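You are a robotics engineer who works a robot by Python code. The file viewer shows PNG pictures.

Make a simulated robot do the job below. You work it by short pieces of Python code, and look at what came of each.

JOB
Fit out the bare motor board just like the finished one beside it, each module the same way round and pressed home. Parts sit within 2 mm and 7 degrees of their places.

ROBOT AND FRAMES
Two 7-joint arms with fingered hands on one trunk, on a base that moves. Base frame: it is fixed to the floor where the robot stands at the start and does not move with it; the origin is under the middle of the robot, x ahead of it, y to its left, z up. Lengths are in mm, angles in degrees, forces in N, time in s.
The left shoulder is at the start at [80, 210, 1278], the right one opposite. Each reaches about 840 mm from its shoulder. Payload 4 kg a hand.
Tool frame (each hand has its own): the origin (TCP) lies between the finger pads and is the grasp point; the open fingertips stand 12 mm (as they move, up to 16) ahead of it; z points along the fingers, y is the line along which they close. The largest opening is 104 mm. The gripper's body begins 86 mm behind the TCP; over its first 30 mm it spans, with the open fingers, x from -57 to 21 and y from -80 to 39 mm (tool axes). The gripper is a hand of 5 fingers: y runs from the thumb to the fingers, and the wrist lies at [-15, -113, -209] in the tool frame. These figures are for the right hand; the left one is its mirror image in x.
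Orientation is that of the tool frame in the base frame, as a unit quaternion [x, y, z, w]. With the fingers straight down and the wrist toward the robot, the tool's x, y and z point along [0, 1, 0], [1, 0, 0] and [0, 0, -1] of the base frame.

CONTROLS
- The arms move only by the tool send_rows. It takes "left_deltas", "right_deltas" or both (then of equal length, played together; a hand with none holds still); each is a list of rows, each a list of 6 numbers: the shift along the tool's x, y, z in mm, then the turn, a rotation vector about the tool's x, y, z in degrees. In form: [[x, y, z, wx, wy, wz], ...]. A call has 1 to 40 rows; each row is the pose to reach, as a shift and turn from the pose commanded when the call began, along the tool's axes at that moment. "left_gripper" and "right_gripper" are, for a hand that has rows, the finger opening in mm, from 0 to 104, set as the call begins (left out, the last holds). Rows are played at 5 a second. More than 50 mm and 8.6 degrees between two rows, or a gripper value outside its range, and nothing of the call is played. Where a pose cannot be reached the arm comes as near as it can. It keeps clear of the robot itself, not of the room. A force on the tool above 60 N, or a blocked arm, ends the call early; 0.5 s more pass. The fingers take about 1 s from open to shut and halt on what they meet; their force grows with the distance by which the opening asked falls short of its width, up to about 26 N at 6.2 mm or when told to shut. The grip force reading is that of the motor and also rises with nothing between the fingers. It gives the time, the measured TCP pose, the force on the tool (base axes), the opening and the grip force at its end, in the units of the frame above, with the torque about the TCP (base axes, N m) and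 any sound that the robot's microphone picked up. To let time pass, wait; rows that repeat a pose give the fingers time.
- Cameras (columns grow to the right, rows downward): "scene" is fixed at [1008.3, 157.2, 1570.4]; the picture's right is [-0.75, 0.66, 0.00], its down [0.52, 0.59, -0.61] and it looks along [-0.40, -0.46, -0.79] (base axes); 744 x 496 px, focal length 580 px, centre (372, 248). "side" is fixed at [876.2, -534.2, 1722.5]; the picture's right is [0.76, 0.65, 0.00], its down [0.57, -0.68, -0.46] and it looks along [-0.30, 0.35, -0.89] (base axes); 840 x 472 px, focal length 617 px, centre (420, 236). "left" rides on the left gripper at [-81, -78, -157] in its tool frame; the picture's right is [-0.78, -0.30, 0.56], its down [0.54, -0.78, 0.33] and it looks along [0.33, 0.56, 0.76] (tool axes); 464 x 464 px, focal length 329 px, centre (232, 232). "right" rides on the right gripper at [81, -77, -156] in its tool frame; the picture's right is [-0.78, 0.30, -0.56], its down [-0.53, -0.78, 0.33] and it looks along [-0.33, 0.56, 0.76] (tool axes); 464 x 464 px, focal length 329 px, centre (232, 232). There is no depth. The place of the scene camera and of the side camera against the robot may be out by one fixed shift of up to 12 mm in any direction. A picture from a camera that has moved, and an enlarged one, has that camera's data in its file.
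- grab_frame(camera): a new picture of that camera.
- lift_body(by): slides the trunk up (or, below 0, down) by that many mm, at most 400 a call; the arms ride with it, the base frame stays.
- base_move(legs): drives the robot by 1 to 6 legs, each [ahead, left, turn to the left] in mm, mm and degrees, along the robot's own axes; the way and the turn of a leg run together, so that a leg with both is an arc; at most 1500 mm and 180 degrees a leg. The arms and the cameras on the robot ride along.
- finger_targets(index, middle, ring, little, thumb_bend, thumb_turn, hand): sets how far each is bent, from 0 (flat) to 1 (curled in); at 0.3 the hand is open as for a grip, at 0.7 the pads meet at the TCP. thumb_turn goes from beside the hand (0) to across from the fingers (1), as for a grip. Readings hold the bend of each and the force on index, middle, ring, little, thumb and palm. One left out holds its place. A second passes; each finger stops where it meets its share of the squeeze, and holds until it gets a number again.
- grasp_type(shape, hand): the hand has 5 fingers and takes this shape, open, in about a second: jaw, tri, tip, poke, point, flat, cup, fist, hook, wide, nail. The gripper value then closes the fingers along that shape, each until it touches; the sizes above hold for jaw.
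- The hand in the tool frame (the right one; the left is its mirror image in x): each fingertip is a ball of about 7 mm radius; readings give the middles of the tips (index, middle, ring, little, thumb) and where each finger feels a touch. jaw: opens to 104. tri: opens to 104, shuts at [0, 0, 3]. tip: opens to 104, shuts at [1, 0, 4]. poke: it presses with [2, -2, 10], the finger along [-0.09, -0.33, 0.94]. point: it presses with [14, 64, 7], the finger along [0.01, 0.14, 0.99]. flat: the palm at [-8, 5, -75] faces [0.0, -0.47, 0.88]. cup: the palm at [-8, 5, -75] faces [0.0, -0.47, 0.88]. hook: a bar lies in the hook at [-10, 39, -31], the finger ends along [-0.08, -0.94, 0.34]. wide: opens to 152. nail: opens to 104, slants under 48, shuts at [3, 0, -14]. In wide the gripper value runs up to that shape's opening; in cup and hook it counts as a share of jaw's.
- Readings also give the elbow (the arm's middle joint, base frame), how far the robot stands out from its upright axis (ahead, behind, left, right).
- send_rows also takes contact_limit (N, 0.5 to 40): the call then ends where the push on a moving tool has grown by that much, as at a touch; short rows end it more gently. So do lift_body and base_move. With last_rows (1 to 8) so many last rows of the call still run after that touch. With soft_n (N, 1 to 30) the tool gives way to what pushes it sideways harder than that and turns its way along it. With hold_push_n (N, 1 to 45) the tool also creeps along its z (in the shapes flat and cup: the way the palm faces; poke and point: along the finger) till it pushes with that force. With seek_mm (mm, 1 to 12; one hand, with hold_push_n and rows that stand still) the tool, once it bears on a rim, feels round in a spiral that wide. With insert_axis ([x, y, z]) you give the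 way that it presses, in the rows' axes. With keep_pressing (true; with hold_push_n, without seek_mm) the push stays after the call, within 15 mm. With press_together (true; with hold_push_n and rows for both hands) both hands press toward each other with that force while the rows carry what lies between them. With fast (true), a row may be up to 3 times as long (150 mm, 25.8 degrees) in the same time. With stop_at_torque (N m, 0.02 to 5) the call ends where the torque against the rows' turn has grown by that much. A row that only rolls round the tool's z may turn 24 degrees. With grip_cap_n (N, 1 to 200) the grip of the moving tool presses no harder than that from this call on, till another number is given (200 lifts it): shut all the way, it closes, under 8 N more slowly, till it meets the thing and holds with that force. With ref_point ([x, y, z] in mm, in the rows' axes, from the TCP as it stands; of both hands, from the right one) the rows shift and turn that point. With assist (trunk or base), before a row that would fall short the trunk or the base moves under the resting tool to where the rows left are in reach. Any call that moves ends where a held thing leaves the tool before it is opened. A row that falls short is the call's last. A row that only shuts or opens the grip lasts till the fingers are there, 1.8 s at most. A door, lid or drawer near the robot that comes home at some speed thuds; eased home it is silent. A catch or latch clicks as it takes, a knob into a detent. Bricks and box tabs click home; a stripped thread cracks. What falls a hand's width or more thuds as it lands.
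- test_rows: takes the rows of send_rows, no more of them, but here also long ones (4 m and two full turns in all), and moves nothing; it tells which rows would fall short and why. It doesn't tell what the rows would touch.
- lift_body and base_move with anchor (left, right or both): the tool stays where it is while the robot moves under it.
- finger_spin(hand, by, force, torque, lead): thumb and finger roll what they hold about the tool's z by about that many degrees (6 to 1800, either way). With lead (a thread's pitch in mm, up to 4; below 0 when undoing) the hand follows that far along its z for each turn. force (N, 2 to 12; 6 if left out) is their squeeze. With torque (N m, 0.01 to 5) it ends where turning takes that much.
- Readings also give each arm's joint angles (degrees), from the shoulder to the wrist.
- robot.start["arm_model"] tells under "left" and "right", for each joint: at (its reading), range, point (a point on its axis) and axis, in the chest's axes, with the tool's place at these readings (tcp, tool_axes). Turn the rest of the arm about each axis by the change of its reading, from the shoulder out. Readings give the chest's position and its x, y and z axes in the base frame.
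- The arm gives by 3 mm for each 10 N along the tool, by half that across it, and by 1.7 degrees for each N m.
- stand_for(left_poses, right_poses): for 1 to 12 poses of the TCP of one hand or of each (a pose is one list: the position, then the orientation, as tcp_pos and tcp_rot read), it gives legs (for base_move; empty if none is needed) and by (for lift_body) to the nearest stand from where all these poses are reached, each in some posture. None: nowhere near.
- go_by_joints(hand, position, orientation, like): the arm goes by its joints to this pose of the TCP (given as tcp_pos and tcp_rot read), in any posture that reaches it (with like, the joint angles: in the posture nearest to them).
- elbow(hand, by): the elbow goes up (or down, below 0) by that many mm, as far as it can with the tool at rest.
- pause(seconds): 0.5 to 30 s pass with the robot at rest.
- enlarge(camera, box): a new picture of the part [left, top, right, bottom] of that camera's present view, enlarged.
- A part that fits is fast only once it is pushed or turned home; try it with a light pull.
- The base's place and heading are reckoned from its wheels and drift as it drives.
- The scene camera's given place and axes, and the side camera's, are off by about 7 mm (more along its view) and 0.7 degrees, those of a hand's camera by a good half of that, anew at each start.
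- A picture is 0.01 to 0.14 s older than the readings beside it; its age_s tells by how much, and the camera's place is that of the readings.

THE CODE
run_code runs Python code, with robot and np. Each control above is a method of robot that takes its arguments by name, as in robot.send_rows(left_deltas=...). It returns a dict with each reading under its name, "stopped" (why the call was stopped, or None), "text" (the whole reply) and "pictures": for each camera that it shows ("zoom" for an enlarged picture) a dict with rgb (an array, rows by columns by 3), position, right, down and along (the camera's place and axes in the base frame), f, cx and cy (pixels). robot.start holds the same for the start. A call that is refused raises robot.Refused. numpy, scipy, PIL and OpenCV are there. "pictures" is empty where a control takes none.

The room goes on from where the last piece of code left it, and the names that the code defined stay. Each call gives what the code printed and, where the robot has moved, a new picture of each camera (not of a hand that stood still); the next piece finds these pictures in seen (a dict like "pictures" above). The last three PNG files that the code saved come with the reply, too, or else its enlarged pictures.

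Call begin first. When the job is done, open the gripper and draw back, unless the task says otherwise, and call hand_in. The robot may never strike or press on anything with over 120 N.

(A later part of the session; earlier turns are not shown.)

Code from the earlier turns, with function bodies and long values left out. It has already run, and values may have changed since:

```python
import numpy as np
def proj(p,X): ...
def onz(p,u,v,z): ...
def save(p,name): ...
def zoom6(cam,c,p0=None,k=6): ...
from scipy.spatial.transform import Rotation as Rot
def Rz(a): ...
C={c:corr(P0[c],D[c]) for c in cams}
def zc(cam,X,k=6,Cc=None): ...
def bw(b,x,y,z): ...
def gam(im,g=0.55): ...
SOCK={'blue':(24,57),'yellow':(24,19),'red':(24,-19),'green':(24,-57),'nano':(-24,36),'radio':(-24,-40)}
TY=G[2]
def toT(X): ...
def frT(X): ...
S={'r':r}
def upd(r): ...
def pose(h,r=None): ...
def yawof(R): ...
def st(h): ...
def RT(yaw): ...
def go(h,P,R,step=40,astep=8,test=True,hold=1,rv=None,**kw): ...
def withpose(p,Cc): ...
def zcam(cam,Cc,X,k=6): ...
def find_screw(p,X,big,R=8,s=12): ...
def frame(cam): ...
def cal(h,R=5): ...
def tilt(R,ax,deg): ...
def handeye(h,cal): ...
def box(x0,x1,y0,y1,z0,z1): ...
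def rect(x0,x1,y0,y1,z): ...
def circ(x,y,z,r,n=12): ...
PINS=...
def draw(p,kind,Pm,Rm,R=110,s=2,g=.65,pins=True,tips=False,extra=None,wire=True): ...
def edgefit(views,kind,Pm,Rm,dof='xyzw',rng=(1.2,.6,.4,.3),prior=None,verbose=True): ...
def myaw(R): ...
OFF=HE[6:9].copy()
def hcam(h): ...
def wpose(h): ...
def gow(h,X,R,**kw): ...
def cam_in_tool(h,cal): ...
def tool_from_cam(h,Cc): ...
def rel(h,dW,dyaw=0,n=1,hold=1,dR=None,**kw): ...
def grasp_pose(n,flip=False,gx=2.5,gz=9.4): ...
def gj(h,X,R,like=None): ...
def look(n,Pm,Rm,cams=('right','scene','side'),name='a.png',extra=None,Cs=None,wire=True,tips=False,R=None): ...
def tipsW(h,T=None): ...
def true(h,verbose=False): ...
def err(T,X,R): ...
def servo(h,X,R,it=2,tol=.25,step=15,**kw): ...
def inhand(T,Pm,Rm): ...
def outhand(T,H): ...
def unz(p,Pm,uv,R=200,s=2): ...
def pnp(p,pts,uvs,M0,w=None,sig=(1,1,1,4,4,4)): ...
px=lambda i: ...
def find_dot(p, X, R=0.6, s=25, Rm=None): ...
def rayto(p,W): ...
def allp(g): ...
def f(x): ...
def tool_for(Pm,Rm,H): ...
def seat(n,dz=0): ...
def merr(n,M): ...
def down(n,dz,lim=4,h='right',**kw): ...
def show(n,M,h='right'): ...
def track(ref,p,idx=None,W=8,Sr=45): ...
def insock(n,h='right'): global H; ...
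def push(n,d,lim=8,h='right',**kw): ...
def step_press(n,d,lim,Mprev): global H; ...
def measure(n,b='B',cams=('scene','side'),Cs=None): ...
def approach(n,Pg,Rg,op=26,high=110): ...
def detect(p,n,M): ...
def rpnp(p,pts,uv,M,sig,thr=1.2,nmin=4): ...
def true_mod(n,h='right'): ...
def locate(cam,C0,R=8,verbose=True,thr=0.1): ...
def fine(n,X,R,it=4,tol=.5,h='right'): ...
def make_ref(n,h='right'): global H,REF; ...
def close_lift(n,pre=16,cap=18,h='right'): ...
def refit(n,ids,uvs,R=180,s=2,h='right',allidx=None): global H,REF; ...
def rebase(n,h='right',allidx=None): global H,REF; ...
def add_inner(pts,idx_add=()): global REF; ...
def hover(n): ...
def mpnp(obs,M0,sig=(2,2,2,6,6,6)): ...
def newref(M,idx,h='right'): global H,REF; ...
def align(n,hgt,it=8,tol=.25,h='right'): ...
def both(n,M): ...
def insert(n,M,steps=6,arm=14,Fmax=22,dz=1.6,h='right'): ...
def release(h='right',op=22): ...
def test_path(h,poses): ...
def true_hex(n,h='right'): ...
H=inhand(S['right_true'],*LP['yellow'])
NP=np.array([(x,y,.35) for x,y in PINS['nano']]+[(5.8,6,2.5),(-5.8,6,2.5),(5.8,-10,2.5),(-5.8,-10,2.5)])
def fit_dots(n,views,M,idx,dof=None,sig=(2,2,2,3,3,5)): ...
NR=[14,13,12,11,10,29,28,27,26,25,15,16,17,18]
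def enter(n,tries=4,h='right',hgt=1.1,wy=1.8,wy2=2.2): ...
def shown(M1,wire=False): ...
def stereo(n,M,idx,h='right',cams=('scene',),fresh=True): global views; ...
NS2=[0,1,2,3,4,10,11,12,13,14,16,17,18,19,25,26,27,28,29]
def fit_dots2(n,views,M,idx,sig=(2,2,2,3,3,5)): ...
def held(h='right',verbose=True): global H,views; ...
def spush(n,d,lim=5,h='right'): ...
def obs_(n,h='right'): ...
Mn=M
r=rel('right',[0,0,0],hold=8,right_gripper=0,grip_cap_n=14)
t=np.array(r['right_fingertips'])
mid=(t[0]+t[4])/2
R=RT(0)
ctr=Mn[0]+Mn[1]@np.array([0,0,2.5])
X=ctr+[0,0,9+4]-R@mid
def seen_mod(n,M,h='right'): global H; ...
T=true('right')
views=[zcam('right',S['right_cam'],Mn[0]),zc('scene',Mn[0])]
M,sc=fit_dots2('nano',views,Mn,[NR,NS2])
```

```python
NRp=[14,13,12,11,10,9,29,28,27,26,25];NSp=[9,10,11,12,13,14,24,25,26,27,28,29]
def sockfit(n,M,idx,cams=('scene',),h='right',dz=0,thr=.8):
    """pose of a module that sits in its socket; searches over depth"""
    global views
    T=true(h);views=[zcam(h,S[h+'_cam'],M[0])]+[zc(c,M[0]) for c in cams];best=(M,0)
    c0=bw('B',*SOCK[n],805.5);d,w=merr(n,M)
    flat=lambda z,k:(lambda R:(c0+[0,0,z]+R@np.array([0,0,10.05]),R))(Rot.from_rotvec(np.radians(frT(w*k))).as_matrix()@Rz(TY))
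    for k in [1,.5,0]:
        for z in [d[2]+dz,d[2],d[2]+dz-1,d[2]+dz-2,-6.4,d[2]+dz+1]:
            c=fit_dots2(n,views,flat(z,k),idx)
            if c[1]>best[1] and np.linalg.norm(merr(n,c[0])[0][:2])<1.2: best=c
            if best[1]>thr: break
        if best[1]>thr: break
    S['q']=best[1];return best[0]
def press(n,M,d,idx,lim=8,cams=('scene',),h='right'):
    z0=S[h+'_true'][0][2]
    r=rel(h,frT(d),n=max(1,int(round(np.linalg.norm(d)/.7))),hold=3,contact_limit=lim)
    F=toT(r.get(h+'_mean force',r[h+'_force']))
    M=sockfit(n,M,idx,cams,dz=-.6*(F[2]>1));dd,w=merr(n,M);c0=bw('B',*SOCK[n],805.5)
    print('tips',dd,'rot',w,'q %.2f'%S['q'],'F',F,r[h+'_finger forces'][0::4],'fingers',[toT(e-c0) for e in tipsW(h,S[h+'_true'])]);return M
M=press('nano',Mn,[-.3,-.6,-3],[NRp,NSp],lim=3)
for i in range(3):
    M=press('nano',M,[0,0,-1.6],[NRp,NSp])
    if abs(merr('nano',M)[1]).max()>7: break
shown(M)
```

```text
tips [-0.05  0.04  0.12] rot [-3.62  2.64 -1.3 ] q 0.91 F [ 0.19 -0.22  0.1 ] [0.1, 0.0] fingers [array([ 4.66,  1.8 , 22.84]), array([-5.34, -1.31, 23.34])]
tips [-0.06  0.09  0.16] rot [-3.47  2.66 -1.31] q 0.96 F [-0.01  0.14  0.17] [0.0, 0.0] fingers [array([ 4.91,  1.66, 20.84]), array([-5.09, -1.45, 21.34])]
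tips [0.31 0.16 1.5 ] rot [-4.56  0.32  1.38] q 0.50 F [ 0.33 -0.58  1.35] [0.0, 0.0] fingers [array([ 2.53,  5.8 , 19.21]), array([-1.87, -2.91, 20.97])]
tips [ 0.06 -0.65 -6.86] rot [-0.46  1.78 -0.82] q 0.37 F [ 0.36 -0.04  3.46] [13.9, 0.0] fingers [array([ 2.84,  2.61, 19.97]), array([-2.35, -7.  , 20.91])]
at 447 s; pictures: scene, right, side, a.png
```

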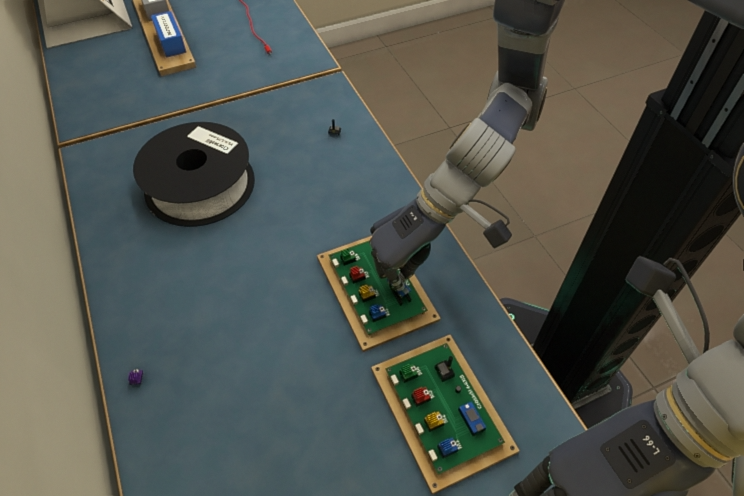

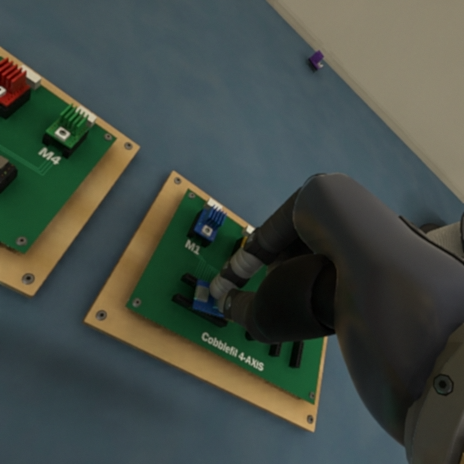

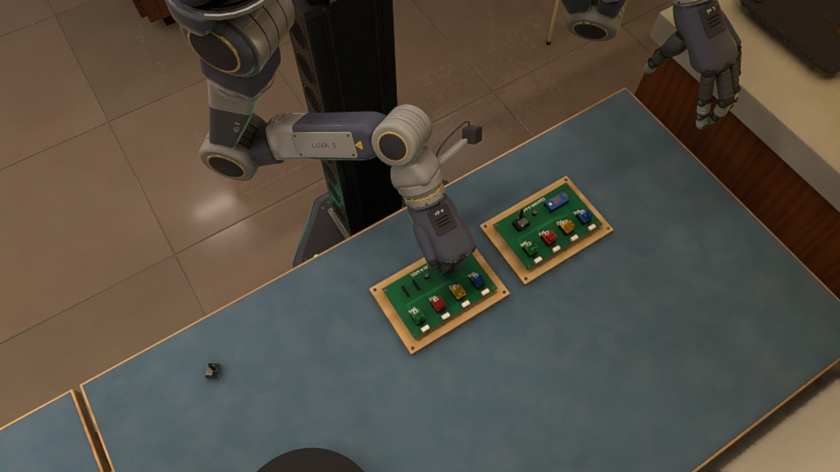

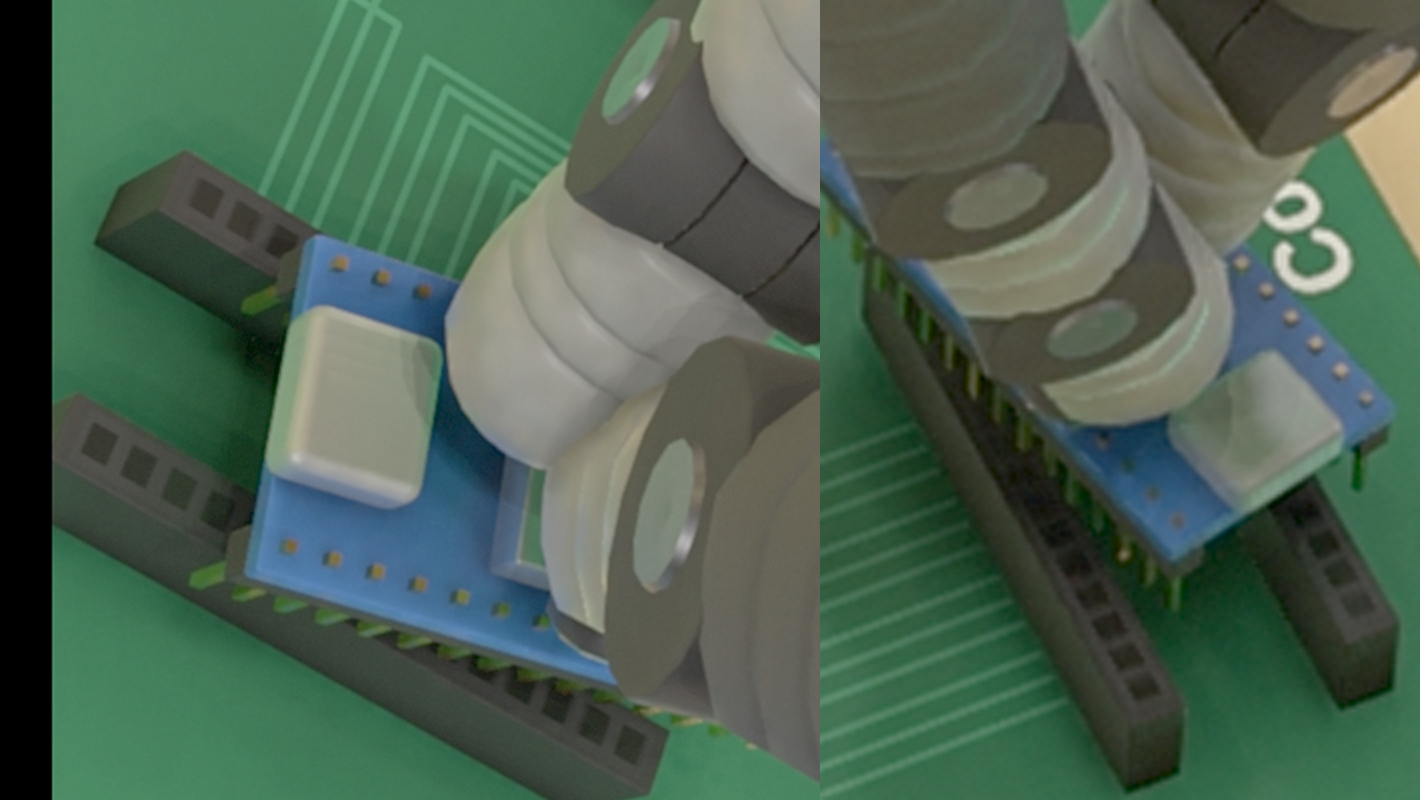

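```python
r=S['r'];print(r['right_fingertips'],r['right_touch'],r['right_finger forces'],r['right_finger_force'])
o1=(views[0],NP[[29,28,27,14,13,12,11,10,9]],unz(views[0],M[0],[(340,264),(382,277),(424,290),(290,546),(334,558),(377,571),(419,584),(461,596),(502,609)],230,2))
o2=(views[1],NP[[14,13,12,11,10,9,29,28]],unz(views[1],M[0],np.array([(1365,398),(1341,371),(1316,343),(1291,317),(1267,289),(1242,262),(1178,519),(1152,493)])-[720,0],100,4))
M1=mpnp([o1,o2],Mn,sig=(10,10,5,10,10,20));print(merr('nano',M1))
T=S['right_true'];print([M1[1].T@(e-M1[0]) for e in tipsW('right',T)],M1[1].T@(T[0]+T[1]@np.array(r['right_touch'][0])-M1[0]))
c0=bw('B',*SOCK['nano'],805.5)
print(np.array([toT(M1[0]+M1[1]@np.array([x,y,-10.05])-c0) for x,y in PINS['nano']]).T)
save(np.hstack([draw(zc(c,M1[0]),'nano',*M1,R=130,s=2,g=.55,tips=True) for c in ['scene','side']]),'a.png')
```

```text
[[3.0, 1.6, 3.2], [-8.0, -1.9, -57.7], [-24.3, -3.8, -65.2], [-36.9, -6.1, -70.2], [-6.6, -3.6, 2.2]] [[-1.7, 1.0, 7.4], None, None, None, None] [13.9, 0.1, 0.0, 0.1, 0.0, 0.0] 14.1
mpnp [-0.74 -6.6   0.08] [ 3.54 -2.08 13.52] res [[ 0.26  0.1  -0.28  0.2  -0.05 -0.04  0.23  0.27  0.58  0.35  0.12  0.17  0.23  0.05  0.15  0.08  0.39]
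 [-0.49  0.02  0.45 -0.26  0.23  0.14 -0.02  0.25 -0.04  0.28  0.26  0.51  0.28  0.57  0.63  0.3  -0.05]]
(array([-0.35, -5.92,  0.16]), array([-0.31,  0.3 , 12.25]))
[array([4.81, 7.56, 9.82]), array([-2.3 , -0.73, 10.68])] [3.27 3.14 5.56]
[[ -4.02  -4.56  -5.1   -5.64  -6.18  -6.71  -7.25  -7.79  -8.33  -8.87  -9.41  -9.95 -10.49 -11.03 -11.56  10.87  10.33   9.8    9.26   8.72   8.18   7.64
    7.1    6.56   6.02   5.48   4.95   4.41   3.87   3.33]
 [-24.91 -22.43 -19.95 -17.47 -14.98 -12.5  -10.02  -7.54  -5.06  -2.57  -0.09   2.39   4.87   7.35   9.84 -21.68 -19.2  -16.72 -14.23 -11.75  -9.27  -6.79
   -4.31  -1.82   0.66   3.14   5.62   8.11  10.59  13.07]
 [  0.29   0.28   0.27   0.25   0.24   0.23   0.22   0.2    0.19   0.18   0.17   0.15   0.14   0.13   0.12   0.2    0.19   0.18   0.17   0.15   0.14   0.13
    0.12   0.1    0.09   0.08   0.07   0.06   0.04   0.03]]
at 447 s; pictures: a.png
```

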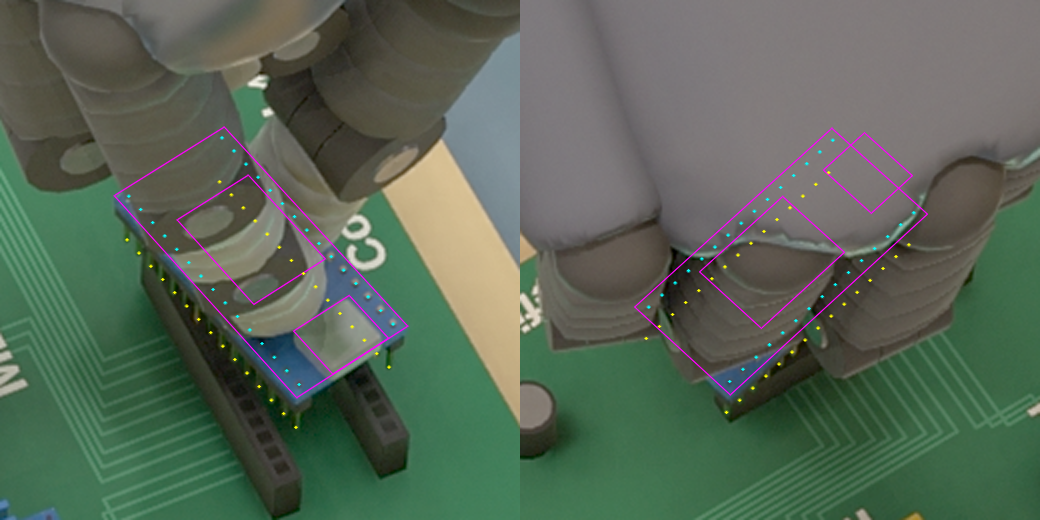

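```python
rel('right',[0,0,22],n=1,hold=3)
r=rel('right',[0,0,0],hold=6,right_gripper=30);print(r['right_fingertips'])
T=true('right');views=[zcam('right',S['right_cam'],M1[0]),zc('scene',M1[0])]
M,sc=fit_dots2('nano',views,M1,[NR,NSp]);print(sc,merr('nano',M))
shown(M,True)
```

```text
[[1.2, 22.8, 4.5], [-8.9, -4.8, -47.0], [-24.8, -7.5, -55.9], [-35.7, -7.9, -62.3], [0.0, -24.6, 3.3]]
0.2692307692307692 (array([-0.77, -5.71,  0.88]), array([-0.77,  1.93, 12.02]))
at 450 s; pictures: scene, right, side, a.png
```

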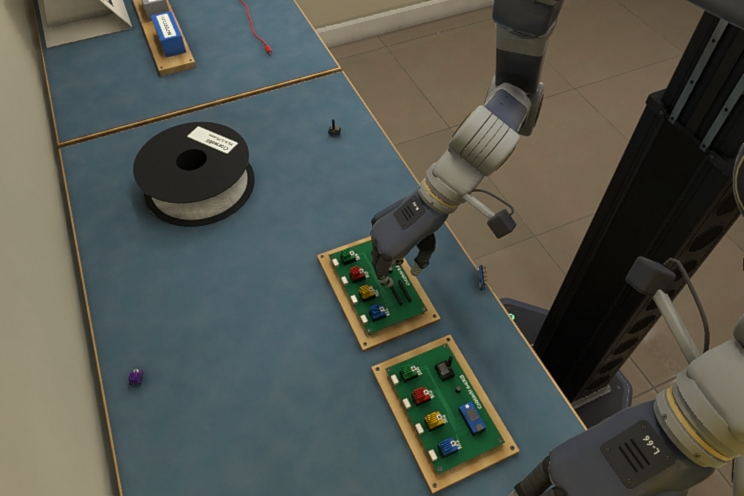

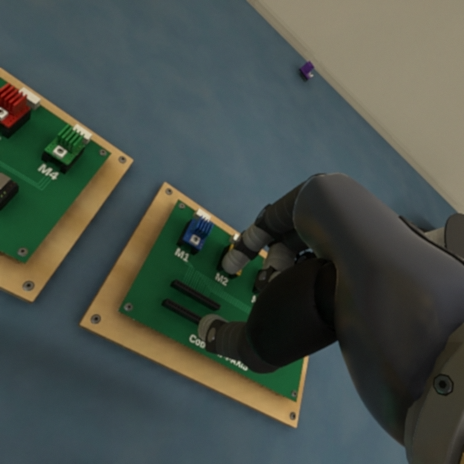

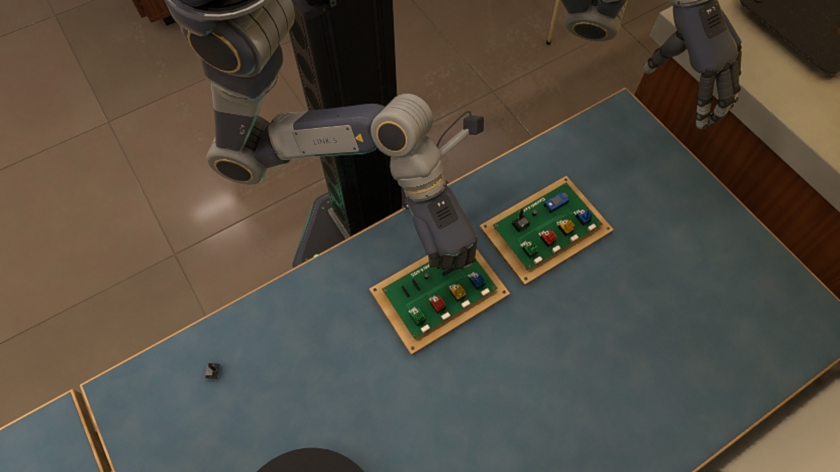

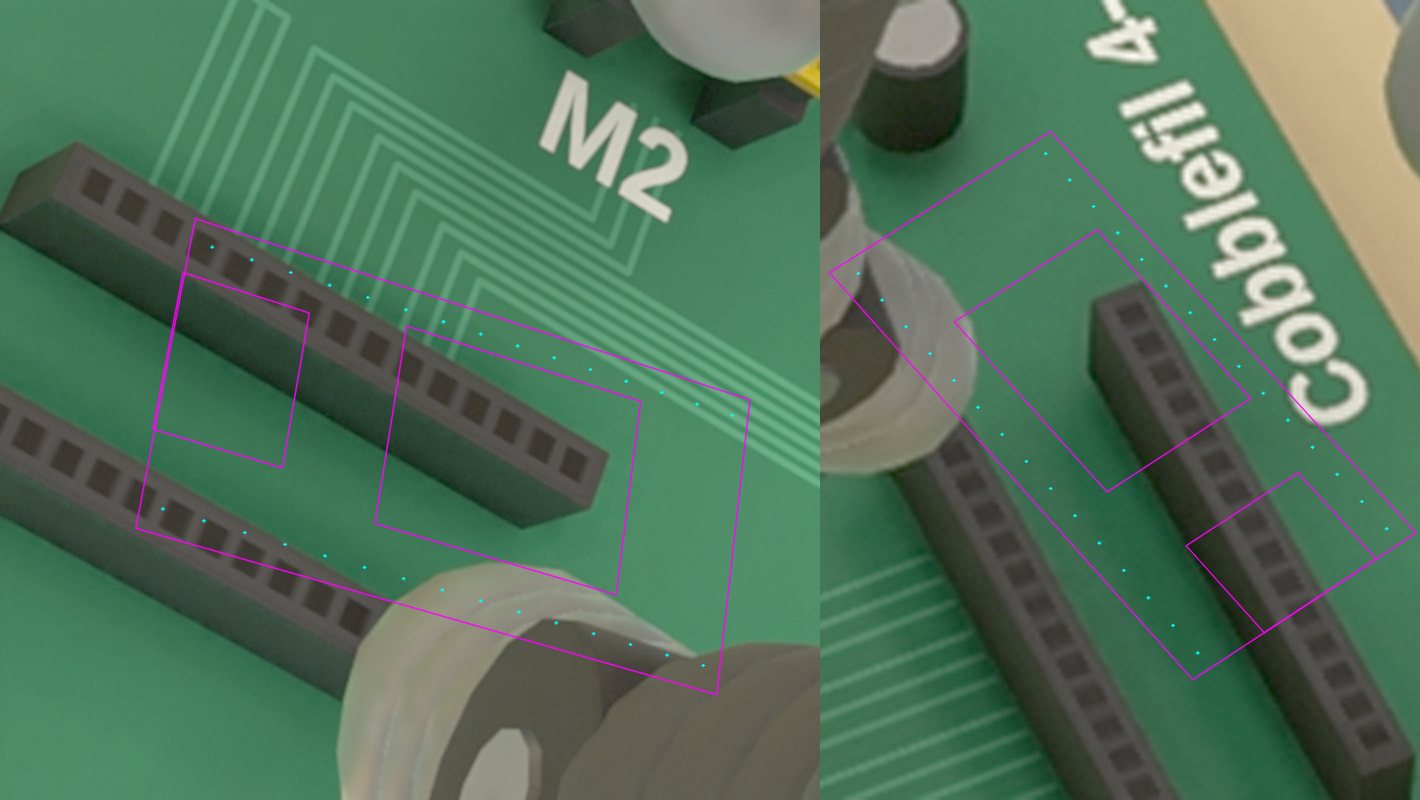

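```python
print(S['r']['text'][-400:])
a=zoom6('scene',(482,277),k=6)
pp,_=frame('scene');ps,_=frame('side')
save(gam(a['rgb'],.7),'a.png');save(pp,'b.png')
for z in [776.7,786]: print(toT(onz(C['scene'],482,277,z)),proj(C['side'],onz(C['scene'],482,277,z)))
print(toT(onz(C['scene'],342,71,776.7)),toT(onz(C['scene'],630,495,776.7)))
```

```text
-10.7, -9.6, 125.2, -26.4, -86.2, 39.2]
right_elbow: [294.0, -286.2, 916.3]
right joints allow a turn about the tool's z of: [40.0, -100.0]
trunk travel left (down, up): [-584.0, 256.0]
robot x, y, heading: [347.1, -32.7, -17.3]
stands out: [429.0, 270.0, 452.0, 328.0]
chest position: [353.2, -37.0, 1207.5]
chest axes: [[0.9554, -0.2952, -0.0012], [0.2952, 0.9554, -0.0007], [0.0014, 0.0003, 1.0]]
[531.58  26.87 776.7 ] [411.64 205.14]
[536.1   31.75 786.  ] [415.3  203.08]
[ 531.66 -571.17  776.7 ] [531.71 395.83 776.7 ]
at 450 s; pictures: a.png, b.png
```

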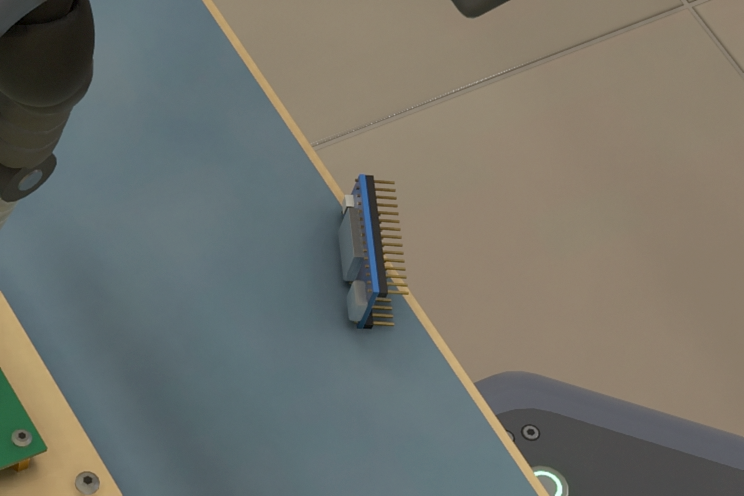

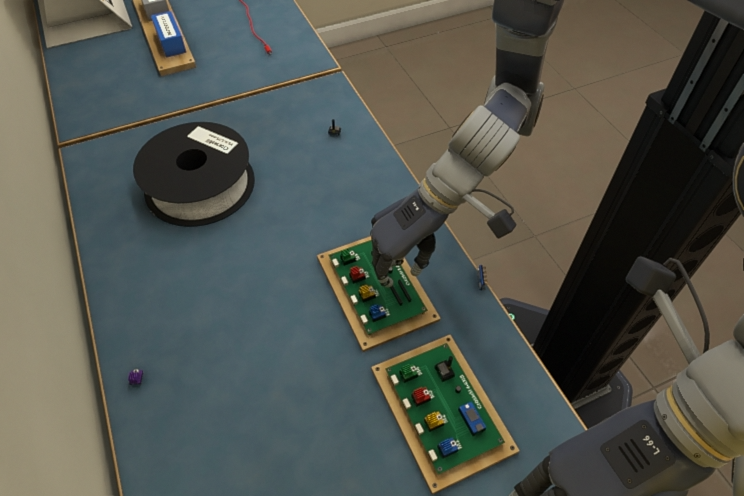

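```python
S['stereo']=None
rel('right',[0,0,110],n=4)
gow('right',frT([720,-130,970]),RT(0));st('right')
r=upd(robot.base_move(legs=[[-210,0,0]]));print(r['robot x, y, heading']);st('right');st('left')
C0=hcam('right');Cc,o=locate('right',C0,R=6)
Xn=frT([535,29,786])
views=[zc('scene',Xn),zc('side',Xn)]
save(np.hstack([draw(v,'nano',Xn,np.eye(3),R=90,s=4,wire=False,g=.6) for v in views]),'a.png')
```

```text
right T [ 717.24 -130.9   972.9 ] yaw 0.1 z [   0.12    0.16 -100.  ] F [1.2, -0.3, -0.3] w 29.7 0.0 q [-17.9, 12.6, 21.4, 138.3, -1.9, -112.8, -5.8] elb [ 468.08 -116.18  910.1 ] chest z 1207.3
[155.6, 24.8, -17.2]
right T [ 514.06 -130.65  970.7 ] yaw 0.3 z [   0.28    0.04 -100.  ] F [-1.4, 0.1, -0.3] w 29.7 0.1 q [-18.0, 12.4, 21.3, 138.3, -2.0, -112.5, -5.6] elb [ 265.11 -119.63  913.3 ] chest z 1208.5
left T [ 492.57  381.24 1021.2 ] yaw 0.3 z [  -0.16    0.12 -100.  ] F [-0.1, -0.3, 0.2] w 103.7 0.0 q [74.4, 37.7, -42.1, 134.2, 47.8, -115.1, 8.5] elb [251.14 447.4  961.5 ] chest z 1208.5
right screws ['Bw4', 'Bwr', 'Bwn', 'Bw1', 'Bp4', 'Bpr', 'Bpn', 'Bp1', 'Fw4', 'Fp4'] max err 0.020 corr [-1.24  0.   -1.    0.1   0.03 -0.13]
at 455 s; pictures: scene, right, left, side, a.png
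```

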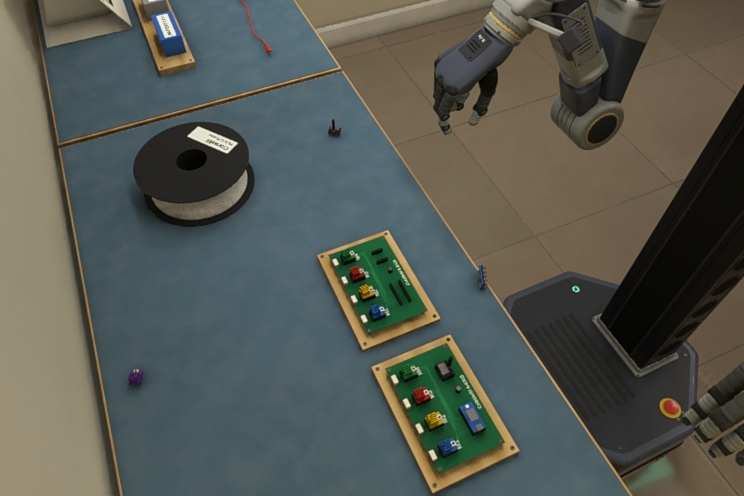

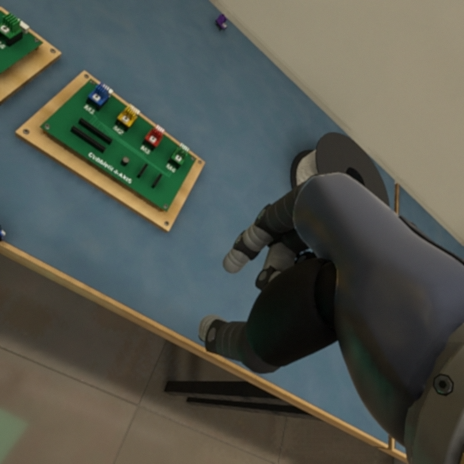

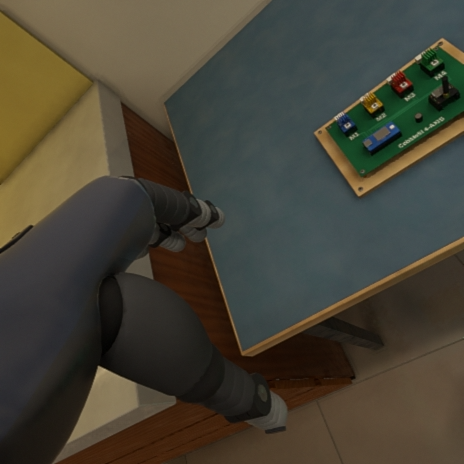

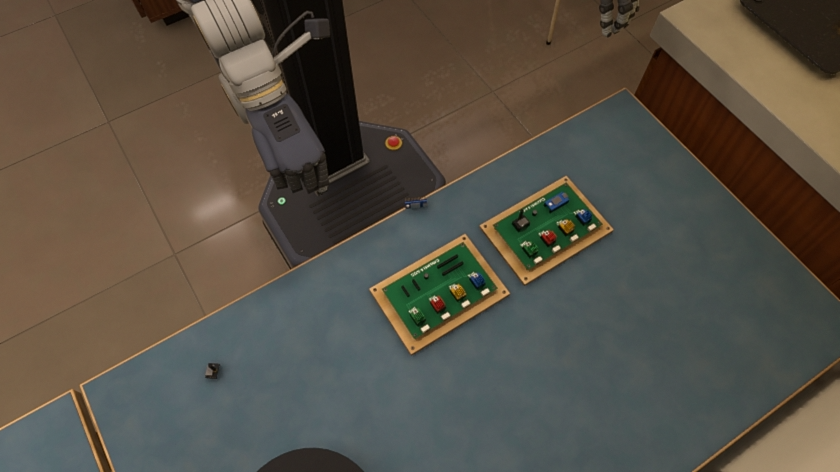

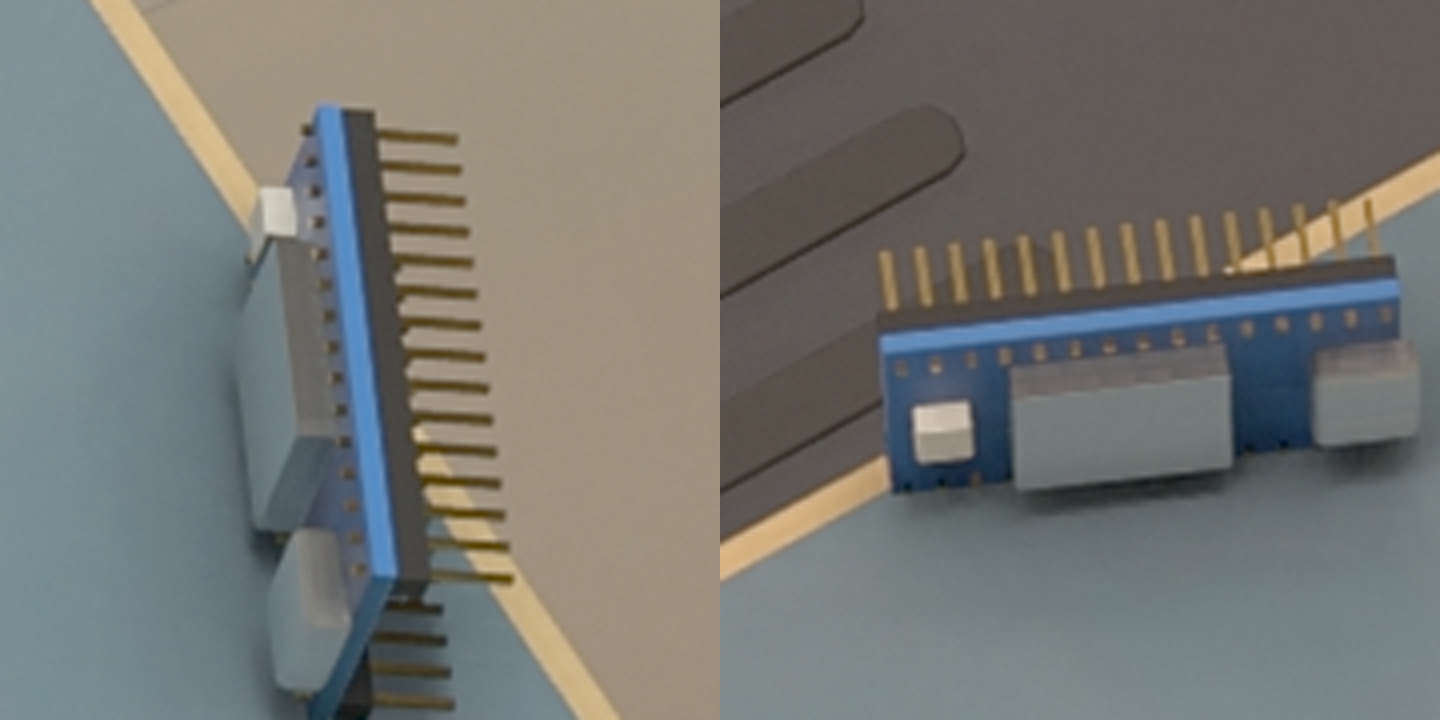

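```python
def Rside(yaw): 
    z=Rz(yaw+TY)@np.array([1,0,0.]);x=np.array([0,0,-1.]);return np.array([x,np.cross(z,x),z]).T
a=[(-7.62,-17.78,-10),(-7.62,17.78,-10),(-7.62,-17.78,.4),(-7.62,17.78,.4)]
o1=(views[0],a+[(7.62,17.78,-10)],unz(views[0],Xn,[(456,139),(512,579),(308,130),(359,569),(453,705)],90,4))
o2=(views[1],a,unz(views[1],Xn,[(166,252),(649,200),(181,368),(665,315)],90,4))
Ms=mpnp([o1,o2],(Xn,Rside(-25)),sig=(10,10,10,20,20,20));print(toT(Ms[0]),(Rz(-TY)@Ms[1]).T*100,np.degrees(np.arctan2(*toT(Ms[1][:,2])[1::-1])))
for pt in [(9,19,0),(9,-19,0),(9,19,-4.1),(9,-19,-4.1),(7.9,17.8,-10),(0,0,-1)]: print(pt,toT(Ms[0]+Ms[1]@np.array(pt)))
save(np.hstack([draw(v,'nano',*Ms,R=100,s=3,tips=True,g=.6) for v in views]),'a.png')
for n in ['blue','yellow','red','green']: measure(n)
T=true('right');print('offset',T[0]-pose('right')[0],OFF)
```

```text
mpnp [5.28 2.06 0.35] [-2.38 -5.22 -0.13] res [[ 0.44  0.09 -0.3  -0.27  0.15 -0.02 -0.38  0.23  0.24]
 [ 0.28  0.12 -0.2  -0.09 -0.19  0.27  0.18 -0.18 -0.15]]
[540.28  31.06 786.35] [[  9.09  -4.15 -99.5 ]
 [ 42.46  90.54   0.1 ]
 [ 90.08 -42.26   9.99]] -25.130332305209137
(9, 19, 0) [549.16  47.89 777.41]
(9, -19, 0) [533.03  13.49 777.38]
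(9, 19, -4.1) [545.47  49.62 777.  ]
(9, -19, -4.1) [529.34  15.22 776.97]
(7.9, 17.8, -10) [539.55  51.08 777.51]
(0, 0, -1) [539.38  31.48 786.25]
B blue: edges d [-0.    0.24 -0.31] rot [-0.92  1.65 -0.35] pot [-0.1   0.31 -0.29] (0.01)
B yellow: edges d [ 0.24 -0.13 -0.4 ] rot [-1.06  1.34 -0.87] pot [ 0.    0.02 -0.47] (0.01)
B red: edges d [-0.14 -0.21 -1.02] rot [-2.53  4.45 -0.03] pot [-0.1  -0.02 -0.39] (0.01)
B green: edges d [ 0.01 -0.08 -0.4 ] rot [-0.45  1.33 -0.13] pot [-0.08 -0.06 -0.37] (0.01)
offset [-1.66  1.98 -1.79] [ 0.83  0.18 -2.18]
at 455 s; pictures: a.png
```

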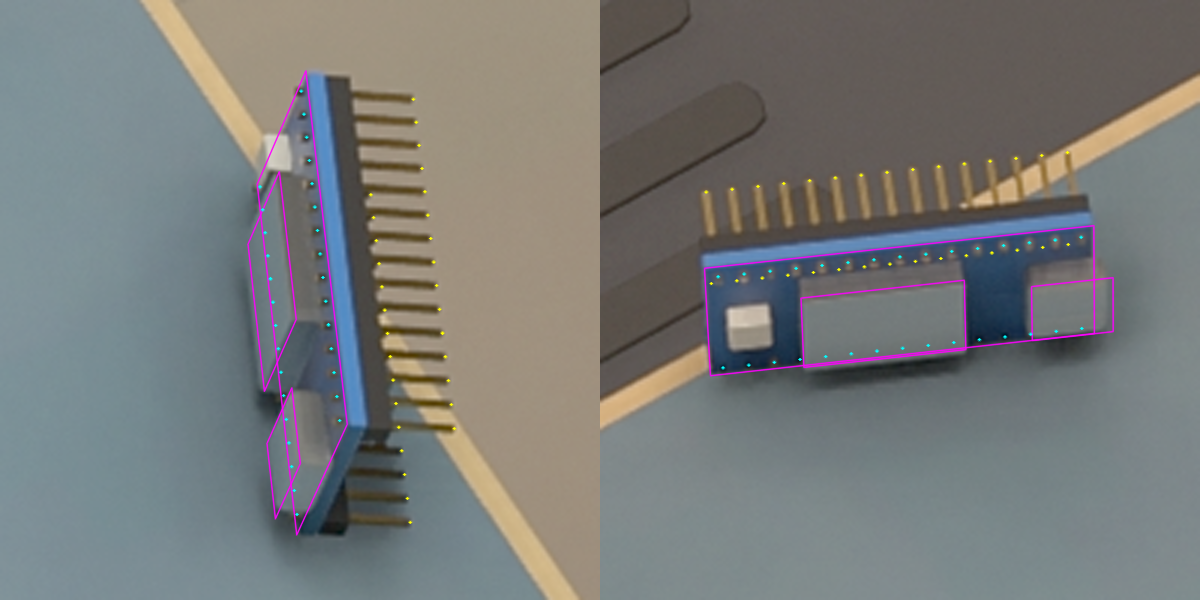

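```python
OFF=np.array([-1.2,1.6,-2.0])
yawN=-25.1;Rg=RT(yawN)
Pg=Ms[0]+Ms[1]@np.array([0,-1,-2.5]);Pg=Pg-Rg@np.array([0.5,-.5,0]);Pg[2]=791.0
gow('right',Pg+[0,0,100],Rg,right_gripper=24);st('right')
T=true('right');print(S['right_n'],T[0]-pose('right')[0])
gow('right',Pg+[0,0,45],Rg);st('right')
T=servo('right',Pg+[0,0,26],Rg,it=2,tol=.5);print(T[0]-pose('right')[0],S['r']['right_fingertips'])
ex=[e-[0,0,26] for e in tipsW('right',T)];print([Ms[1].T@(e-Ms[0]) for e in ex])
V=look('nano',*Ms,Cs={'right':S['right_cam']},extra=ex,tips=True)
```

```text
right T [539.42  30.29 895.  ] yaw -25.3 z [   0.56   -0.04 -100.  ] F [0.0, 0.2, 0.2] w 23.2 0.2 q [-44.9, 14.8, -0.2, 110.4, -36.8, -106.9, 53.9] elb [ 265.21 -101.79  912.3 ] chest z 1208.5
8 [-0.49  2.43 -3.41]
right T [538.22  28.45 835.7 ] yaw -25.1 z [  -0.15   -0.13 -100.  ] F [-0.9, -0.1, 0.4] w 23.2 0.0 q [-44.6, 8.2, 0.0, 105.2, -34.7, -97.4, 60.6] elb [ 238.8  -125.63  909.6 ] chest z 1208.5
  err T [  0.03  -0.65 -16.98] [-0.06 -0.12  0.06] screws 8
  err T [ 1.22  0.87 -0.1 ] [-0.01 -0.17 -0.38] screws 8
  err T [-0.28 -0.52 -0.4 ] [ 0.04 -0.22  0.12] screws 8
[-0.01  3.13 -2.4 ] [[0.4, 17.8, 4.0], [-8.9, -4.8, -47.0], [-25.2, -6.9, -54.7], [-35.7, -7.9, -62.3], [0.1, -20.8, 2.8]]
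[array([ 0.59, -0.55, 15.85]), array([ -4.58,  -0.78, -22.42])]
at 459 s; pictures: scene, right, side, a.png
```

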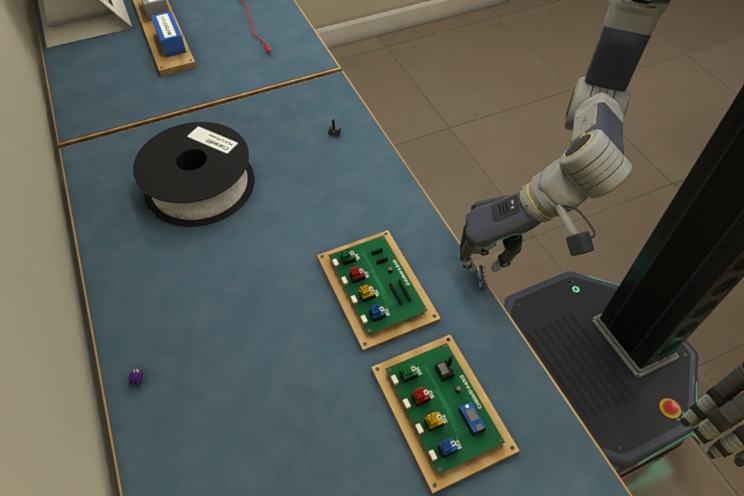

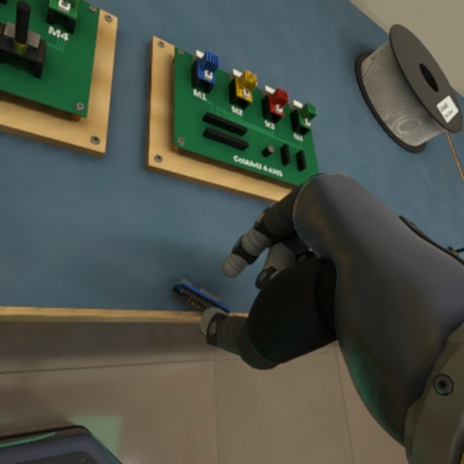

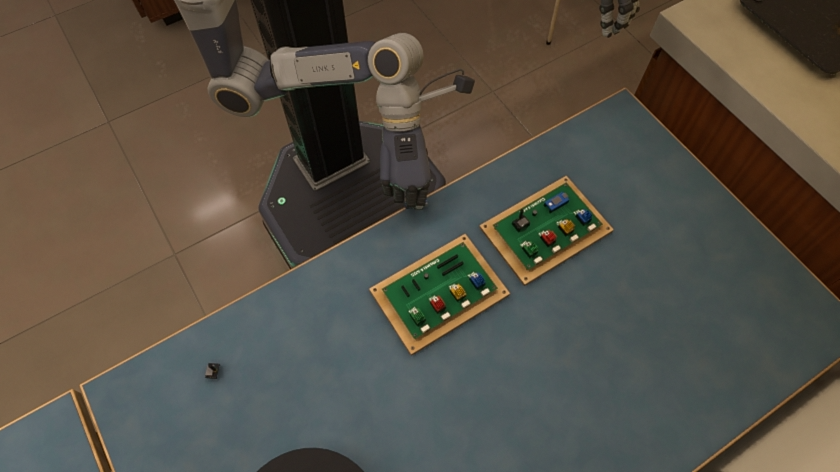

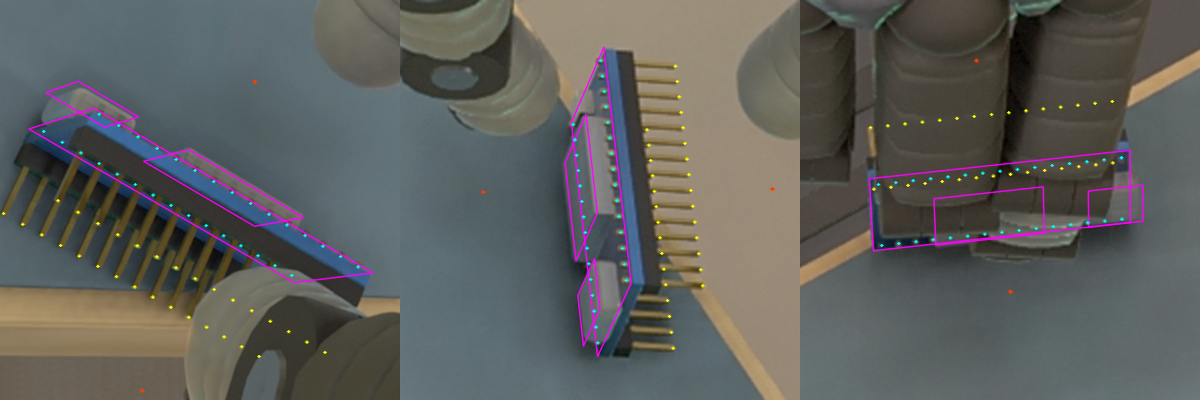

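```python
Rg=tilt(RT(yawN),[1,0,0],-5);Pg[2]=790.0
T=servo('right',Pg+[0,0,24],Rg,it=2,tol=.6)
rel('right',[0,0,-12],n=8,hold=2,contact_limit=2.5)
T=true('right');d,w=err(T,Pg,Rg);print(toT(d))
rel('right',d*[.7,.7,0]+[0,0,d[2]+1.2],n=8,hold=3,contact_limit=2.5)
T=true('right');d,w=err(T,Pg,Rg);print(toT(d),S['r']['right_mean force'],S['r']['right_finger forces'])
ex=tipsW('right',T);print([Ms[1].T@(e-Ms[0]) for e in ex],[toT(e) for e in ex])
V=look('nano',*Ms,Cs={'right':S['right_cam']},extra=ex,tips=True,cams=('right','scene'))
```

```text
err T [-0.28 -0.52 -3.4 ] [-2.09 -4.75  0.12] screws 8
  err T [-0.49 -0.3   0.03] [-0.17  0.39 -0.29] screws 8
  err T [0.52 0.46 0.45] [0.35 0.1  0.23] screws 8
[  0.24   0.91 -11.98]
[-0.24  0.33 -1.21] [0.05, 0.2, 0.14] [0.0, 0.0, 0.0, 0.1, 0.1, 0.0]
[array([-0.85, -1.37, 16.63]), array([ -2.38,  -1.55, -21.96])] [array([554.6 ,  22.83, 788.85]), array([519.62,  39.04, 786.53])]
at 465 s; pictures: scene, right, side, a.png
```

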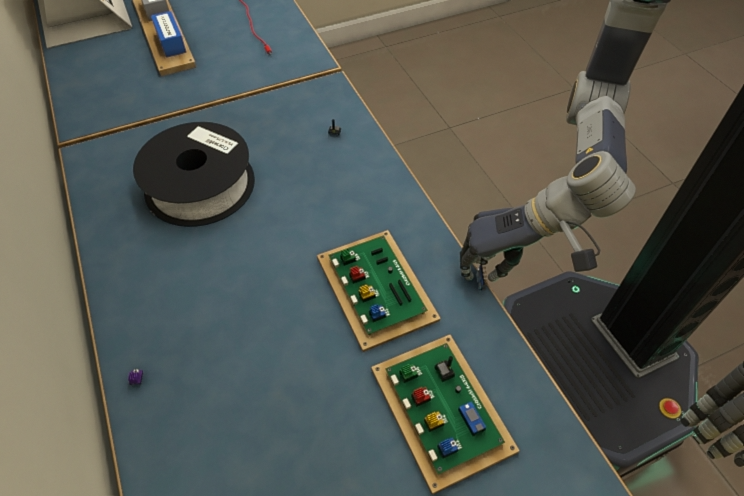

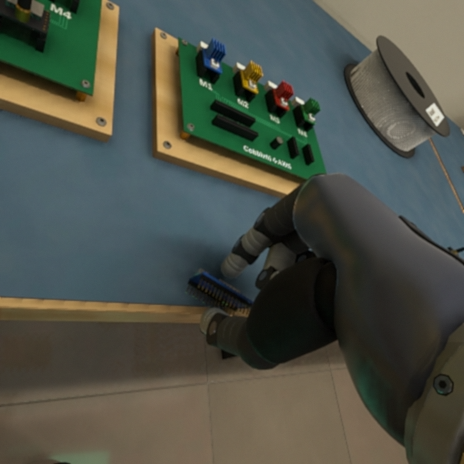

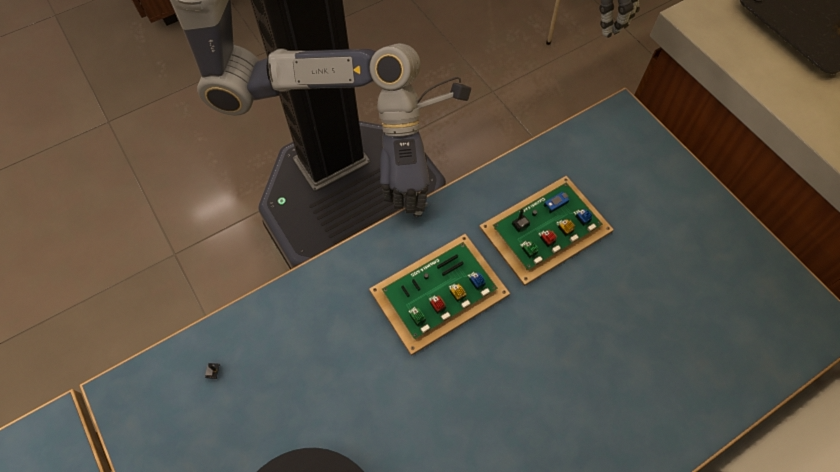

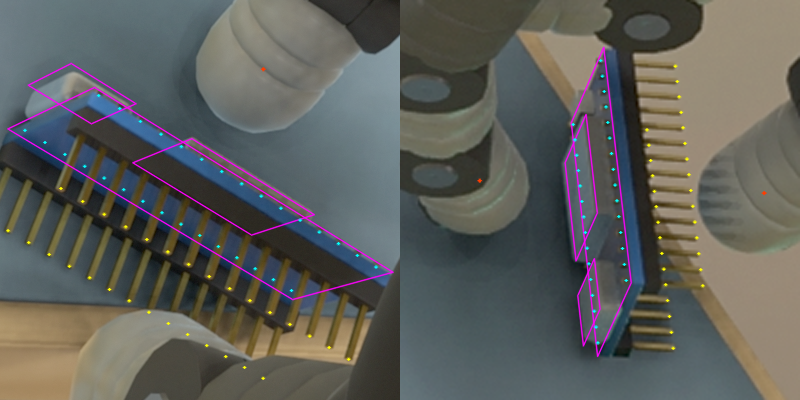

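```python
rel('right',[0,0,-1],n=1,hold=3,contact_limit=2.5)
r=rel('right',[0,0,0],hold=9,right_gripper=0,grip_cap_n=3.5);print(r['right_finger forces'],r.get('right_touch'),r['right_fingertips'],r['right_mean force'],r['right_width'])
T=true('right');ex=tipsW('right',T);print([Ms[1].T@(e-Ms[0]) for e in ex])
views=[zcam('right',S['right_cam'],Ms[0]),zc('scene',Ms[0])];shown(Ms)
```

```text
[2.9, 0.1, 0.0, 0.0, 3.8, 0.0] [[0.8, 3.5, 3.8], None, None, None, [0.3, -10.4, 1.2]] [[1.1, 8.1, 3.6], [-8.9, -4.4, -54.5], [-24.5, -6.0, -61.1], [-36.6, -6.7, -66.9], [-0.6, -11.9, 2.5]] [0.02, -0.13, 0.09] 7.0
[array([ 0.15, -0.59,  6.05]), array([ -1.13,  -2.23, -13.94])]
at 469 s; pictures: scene, right, side, a.png
```

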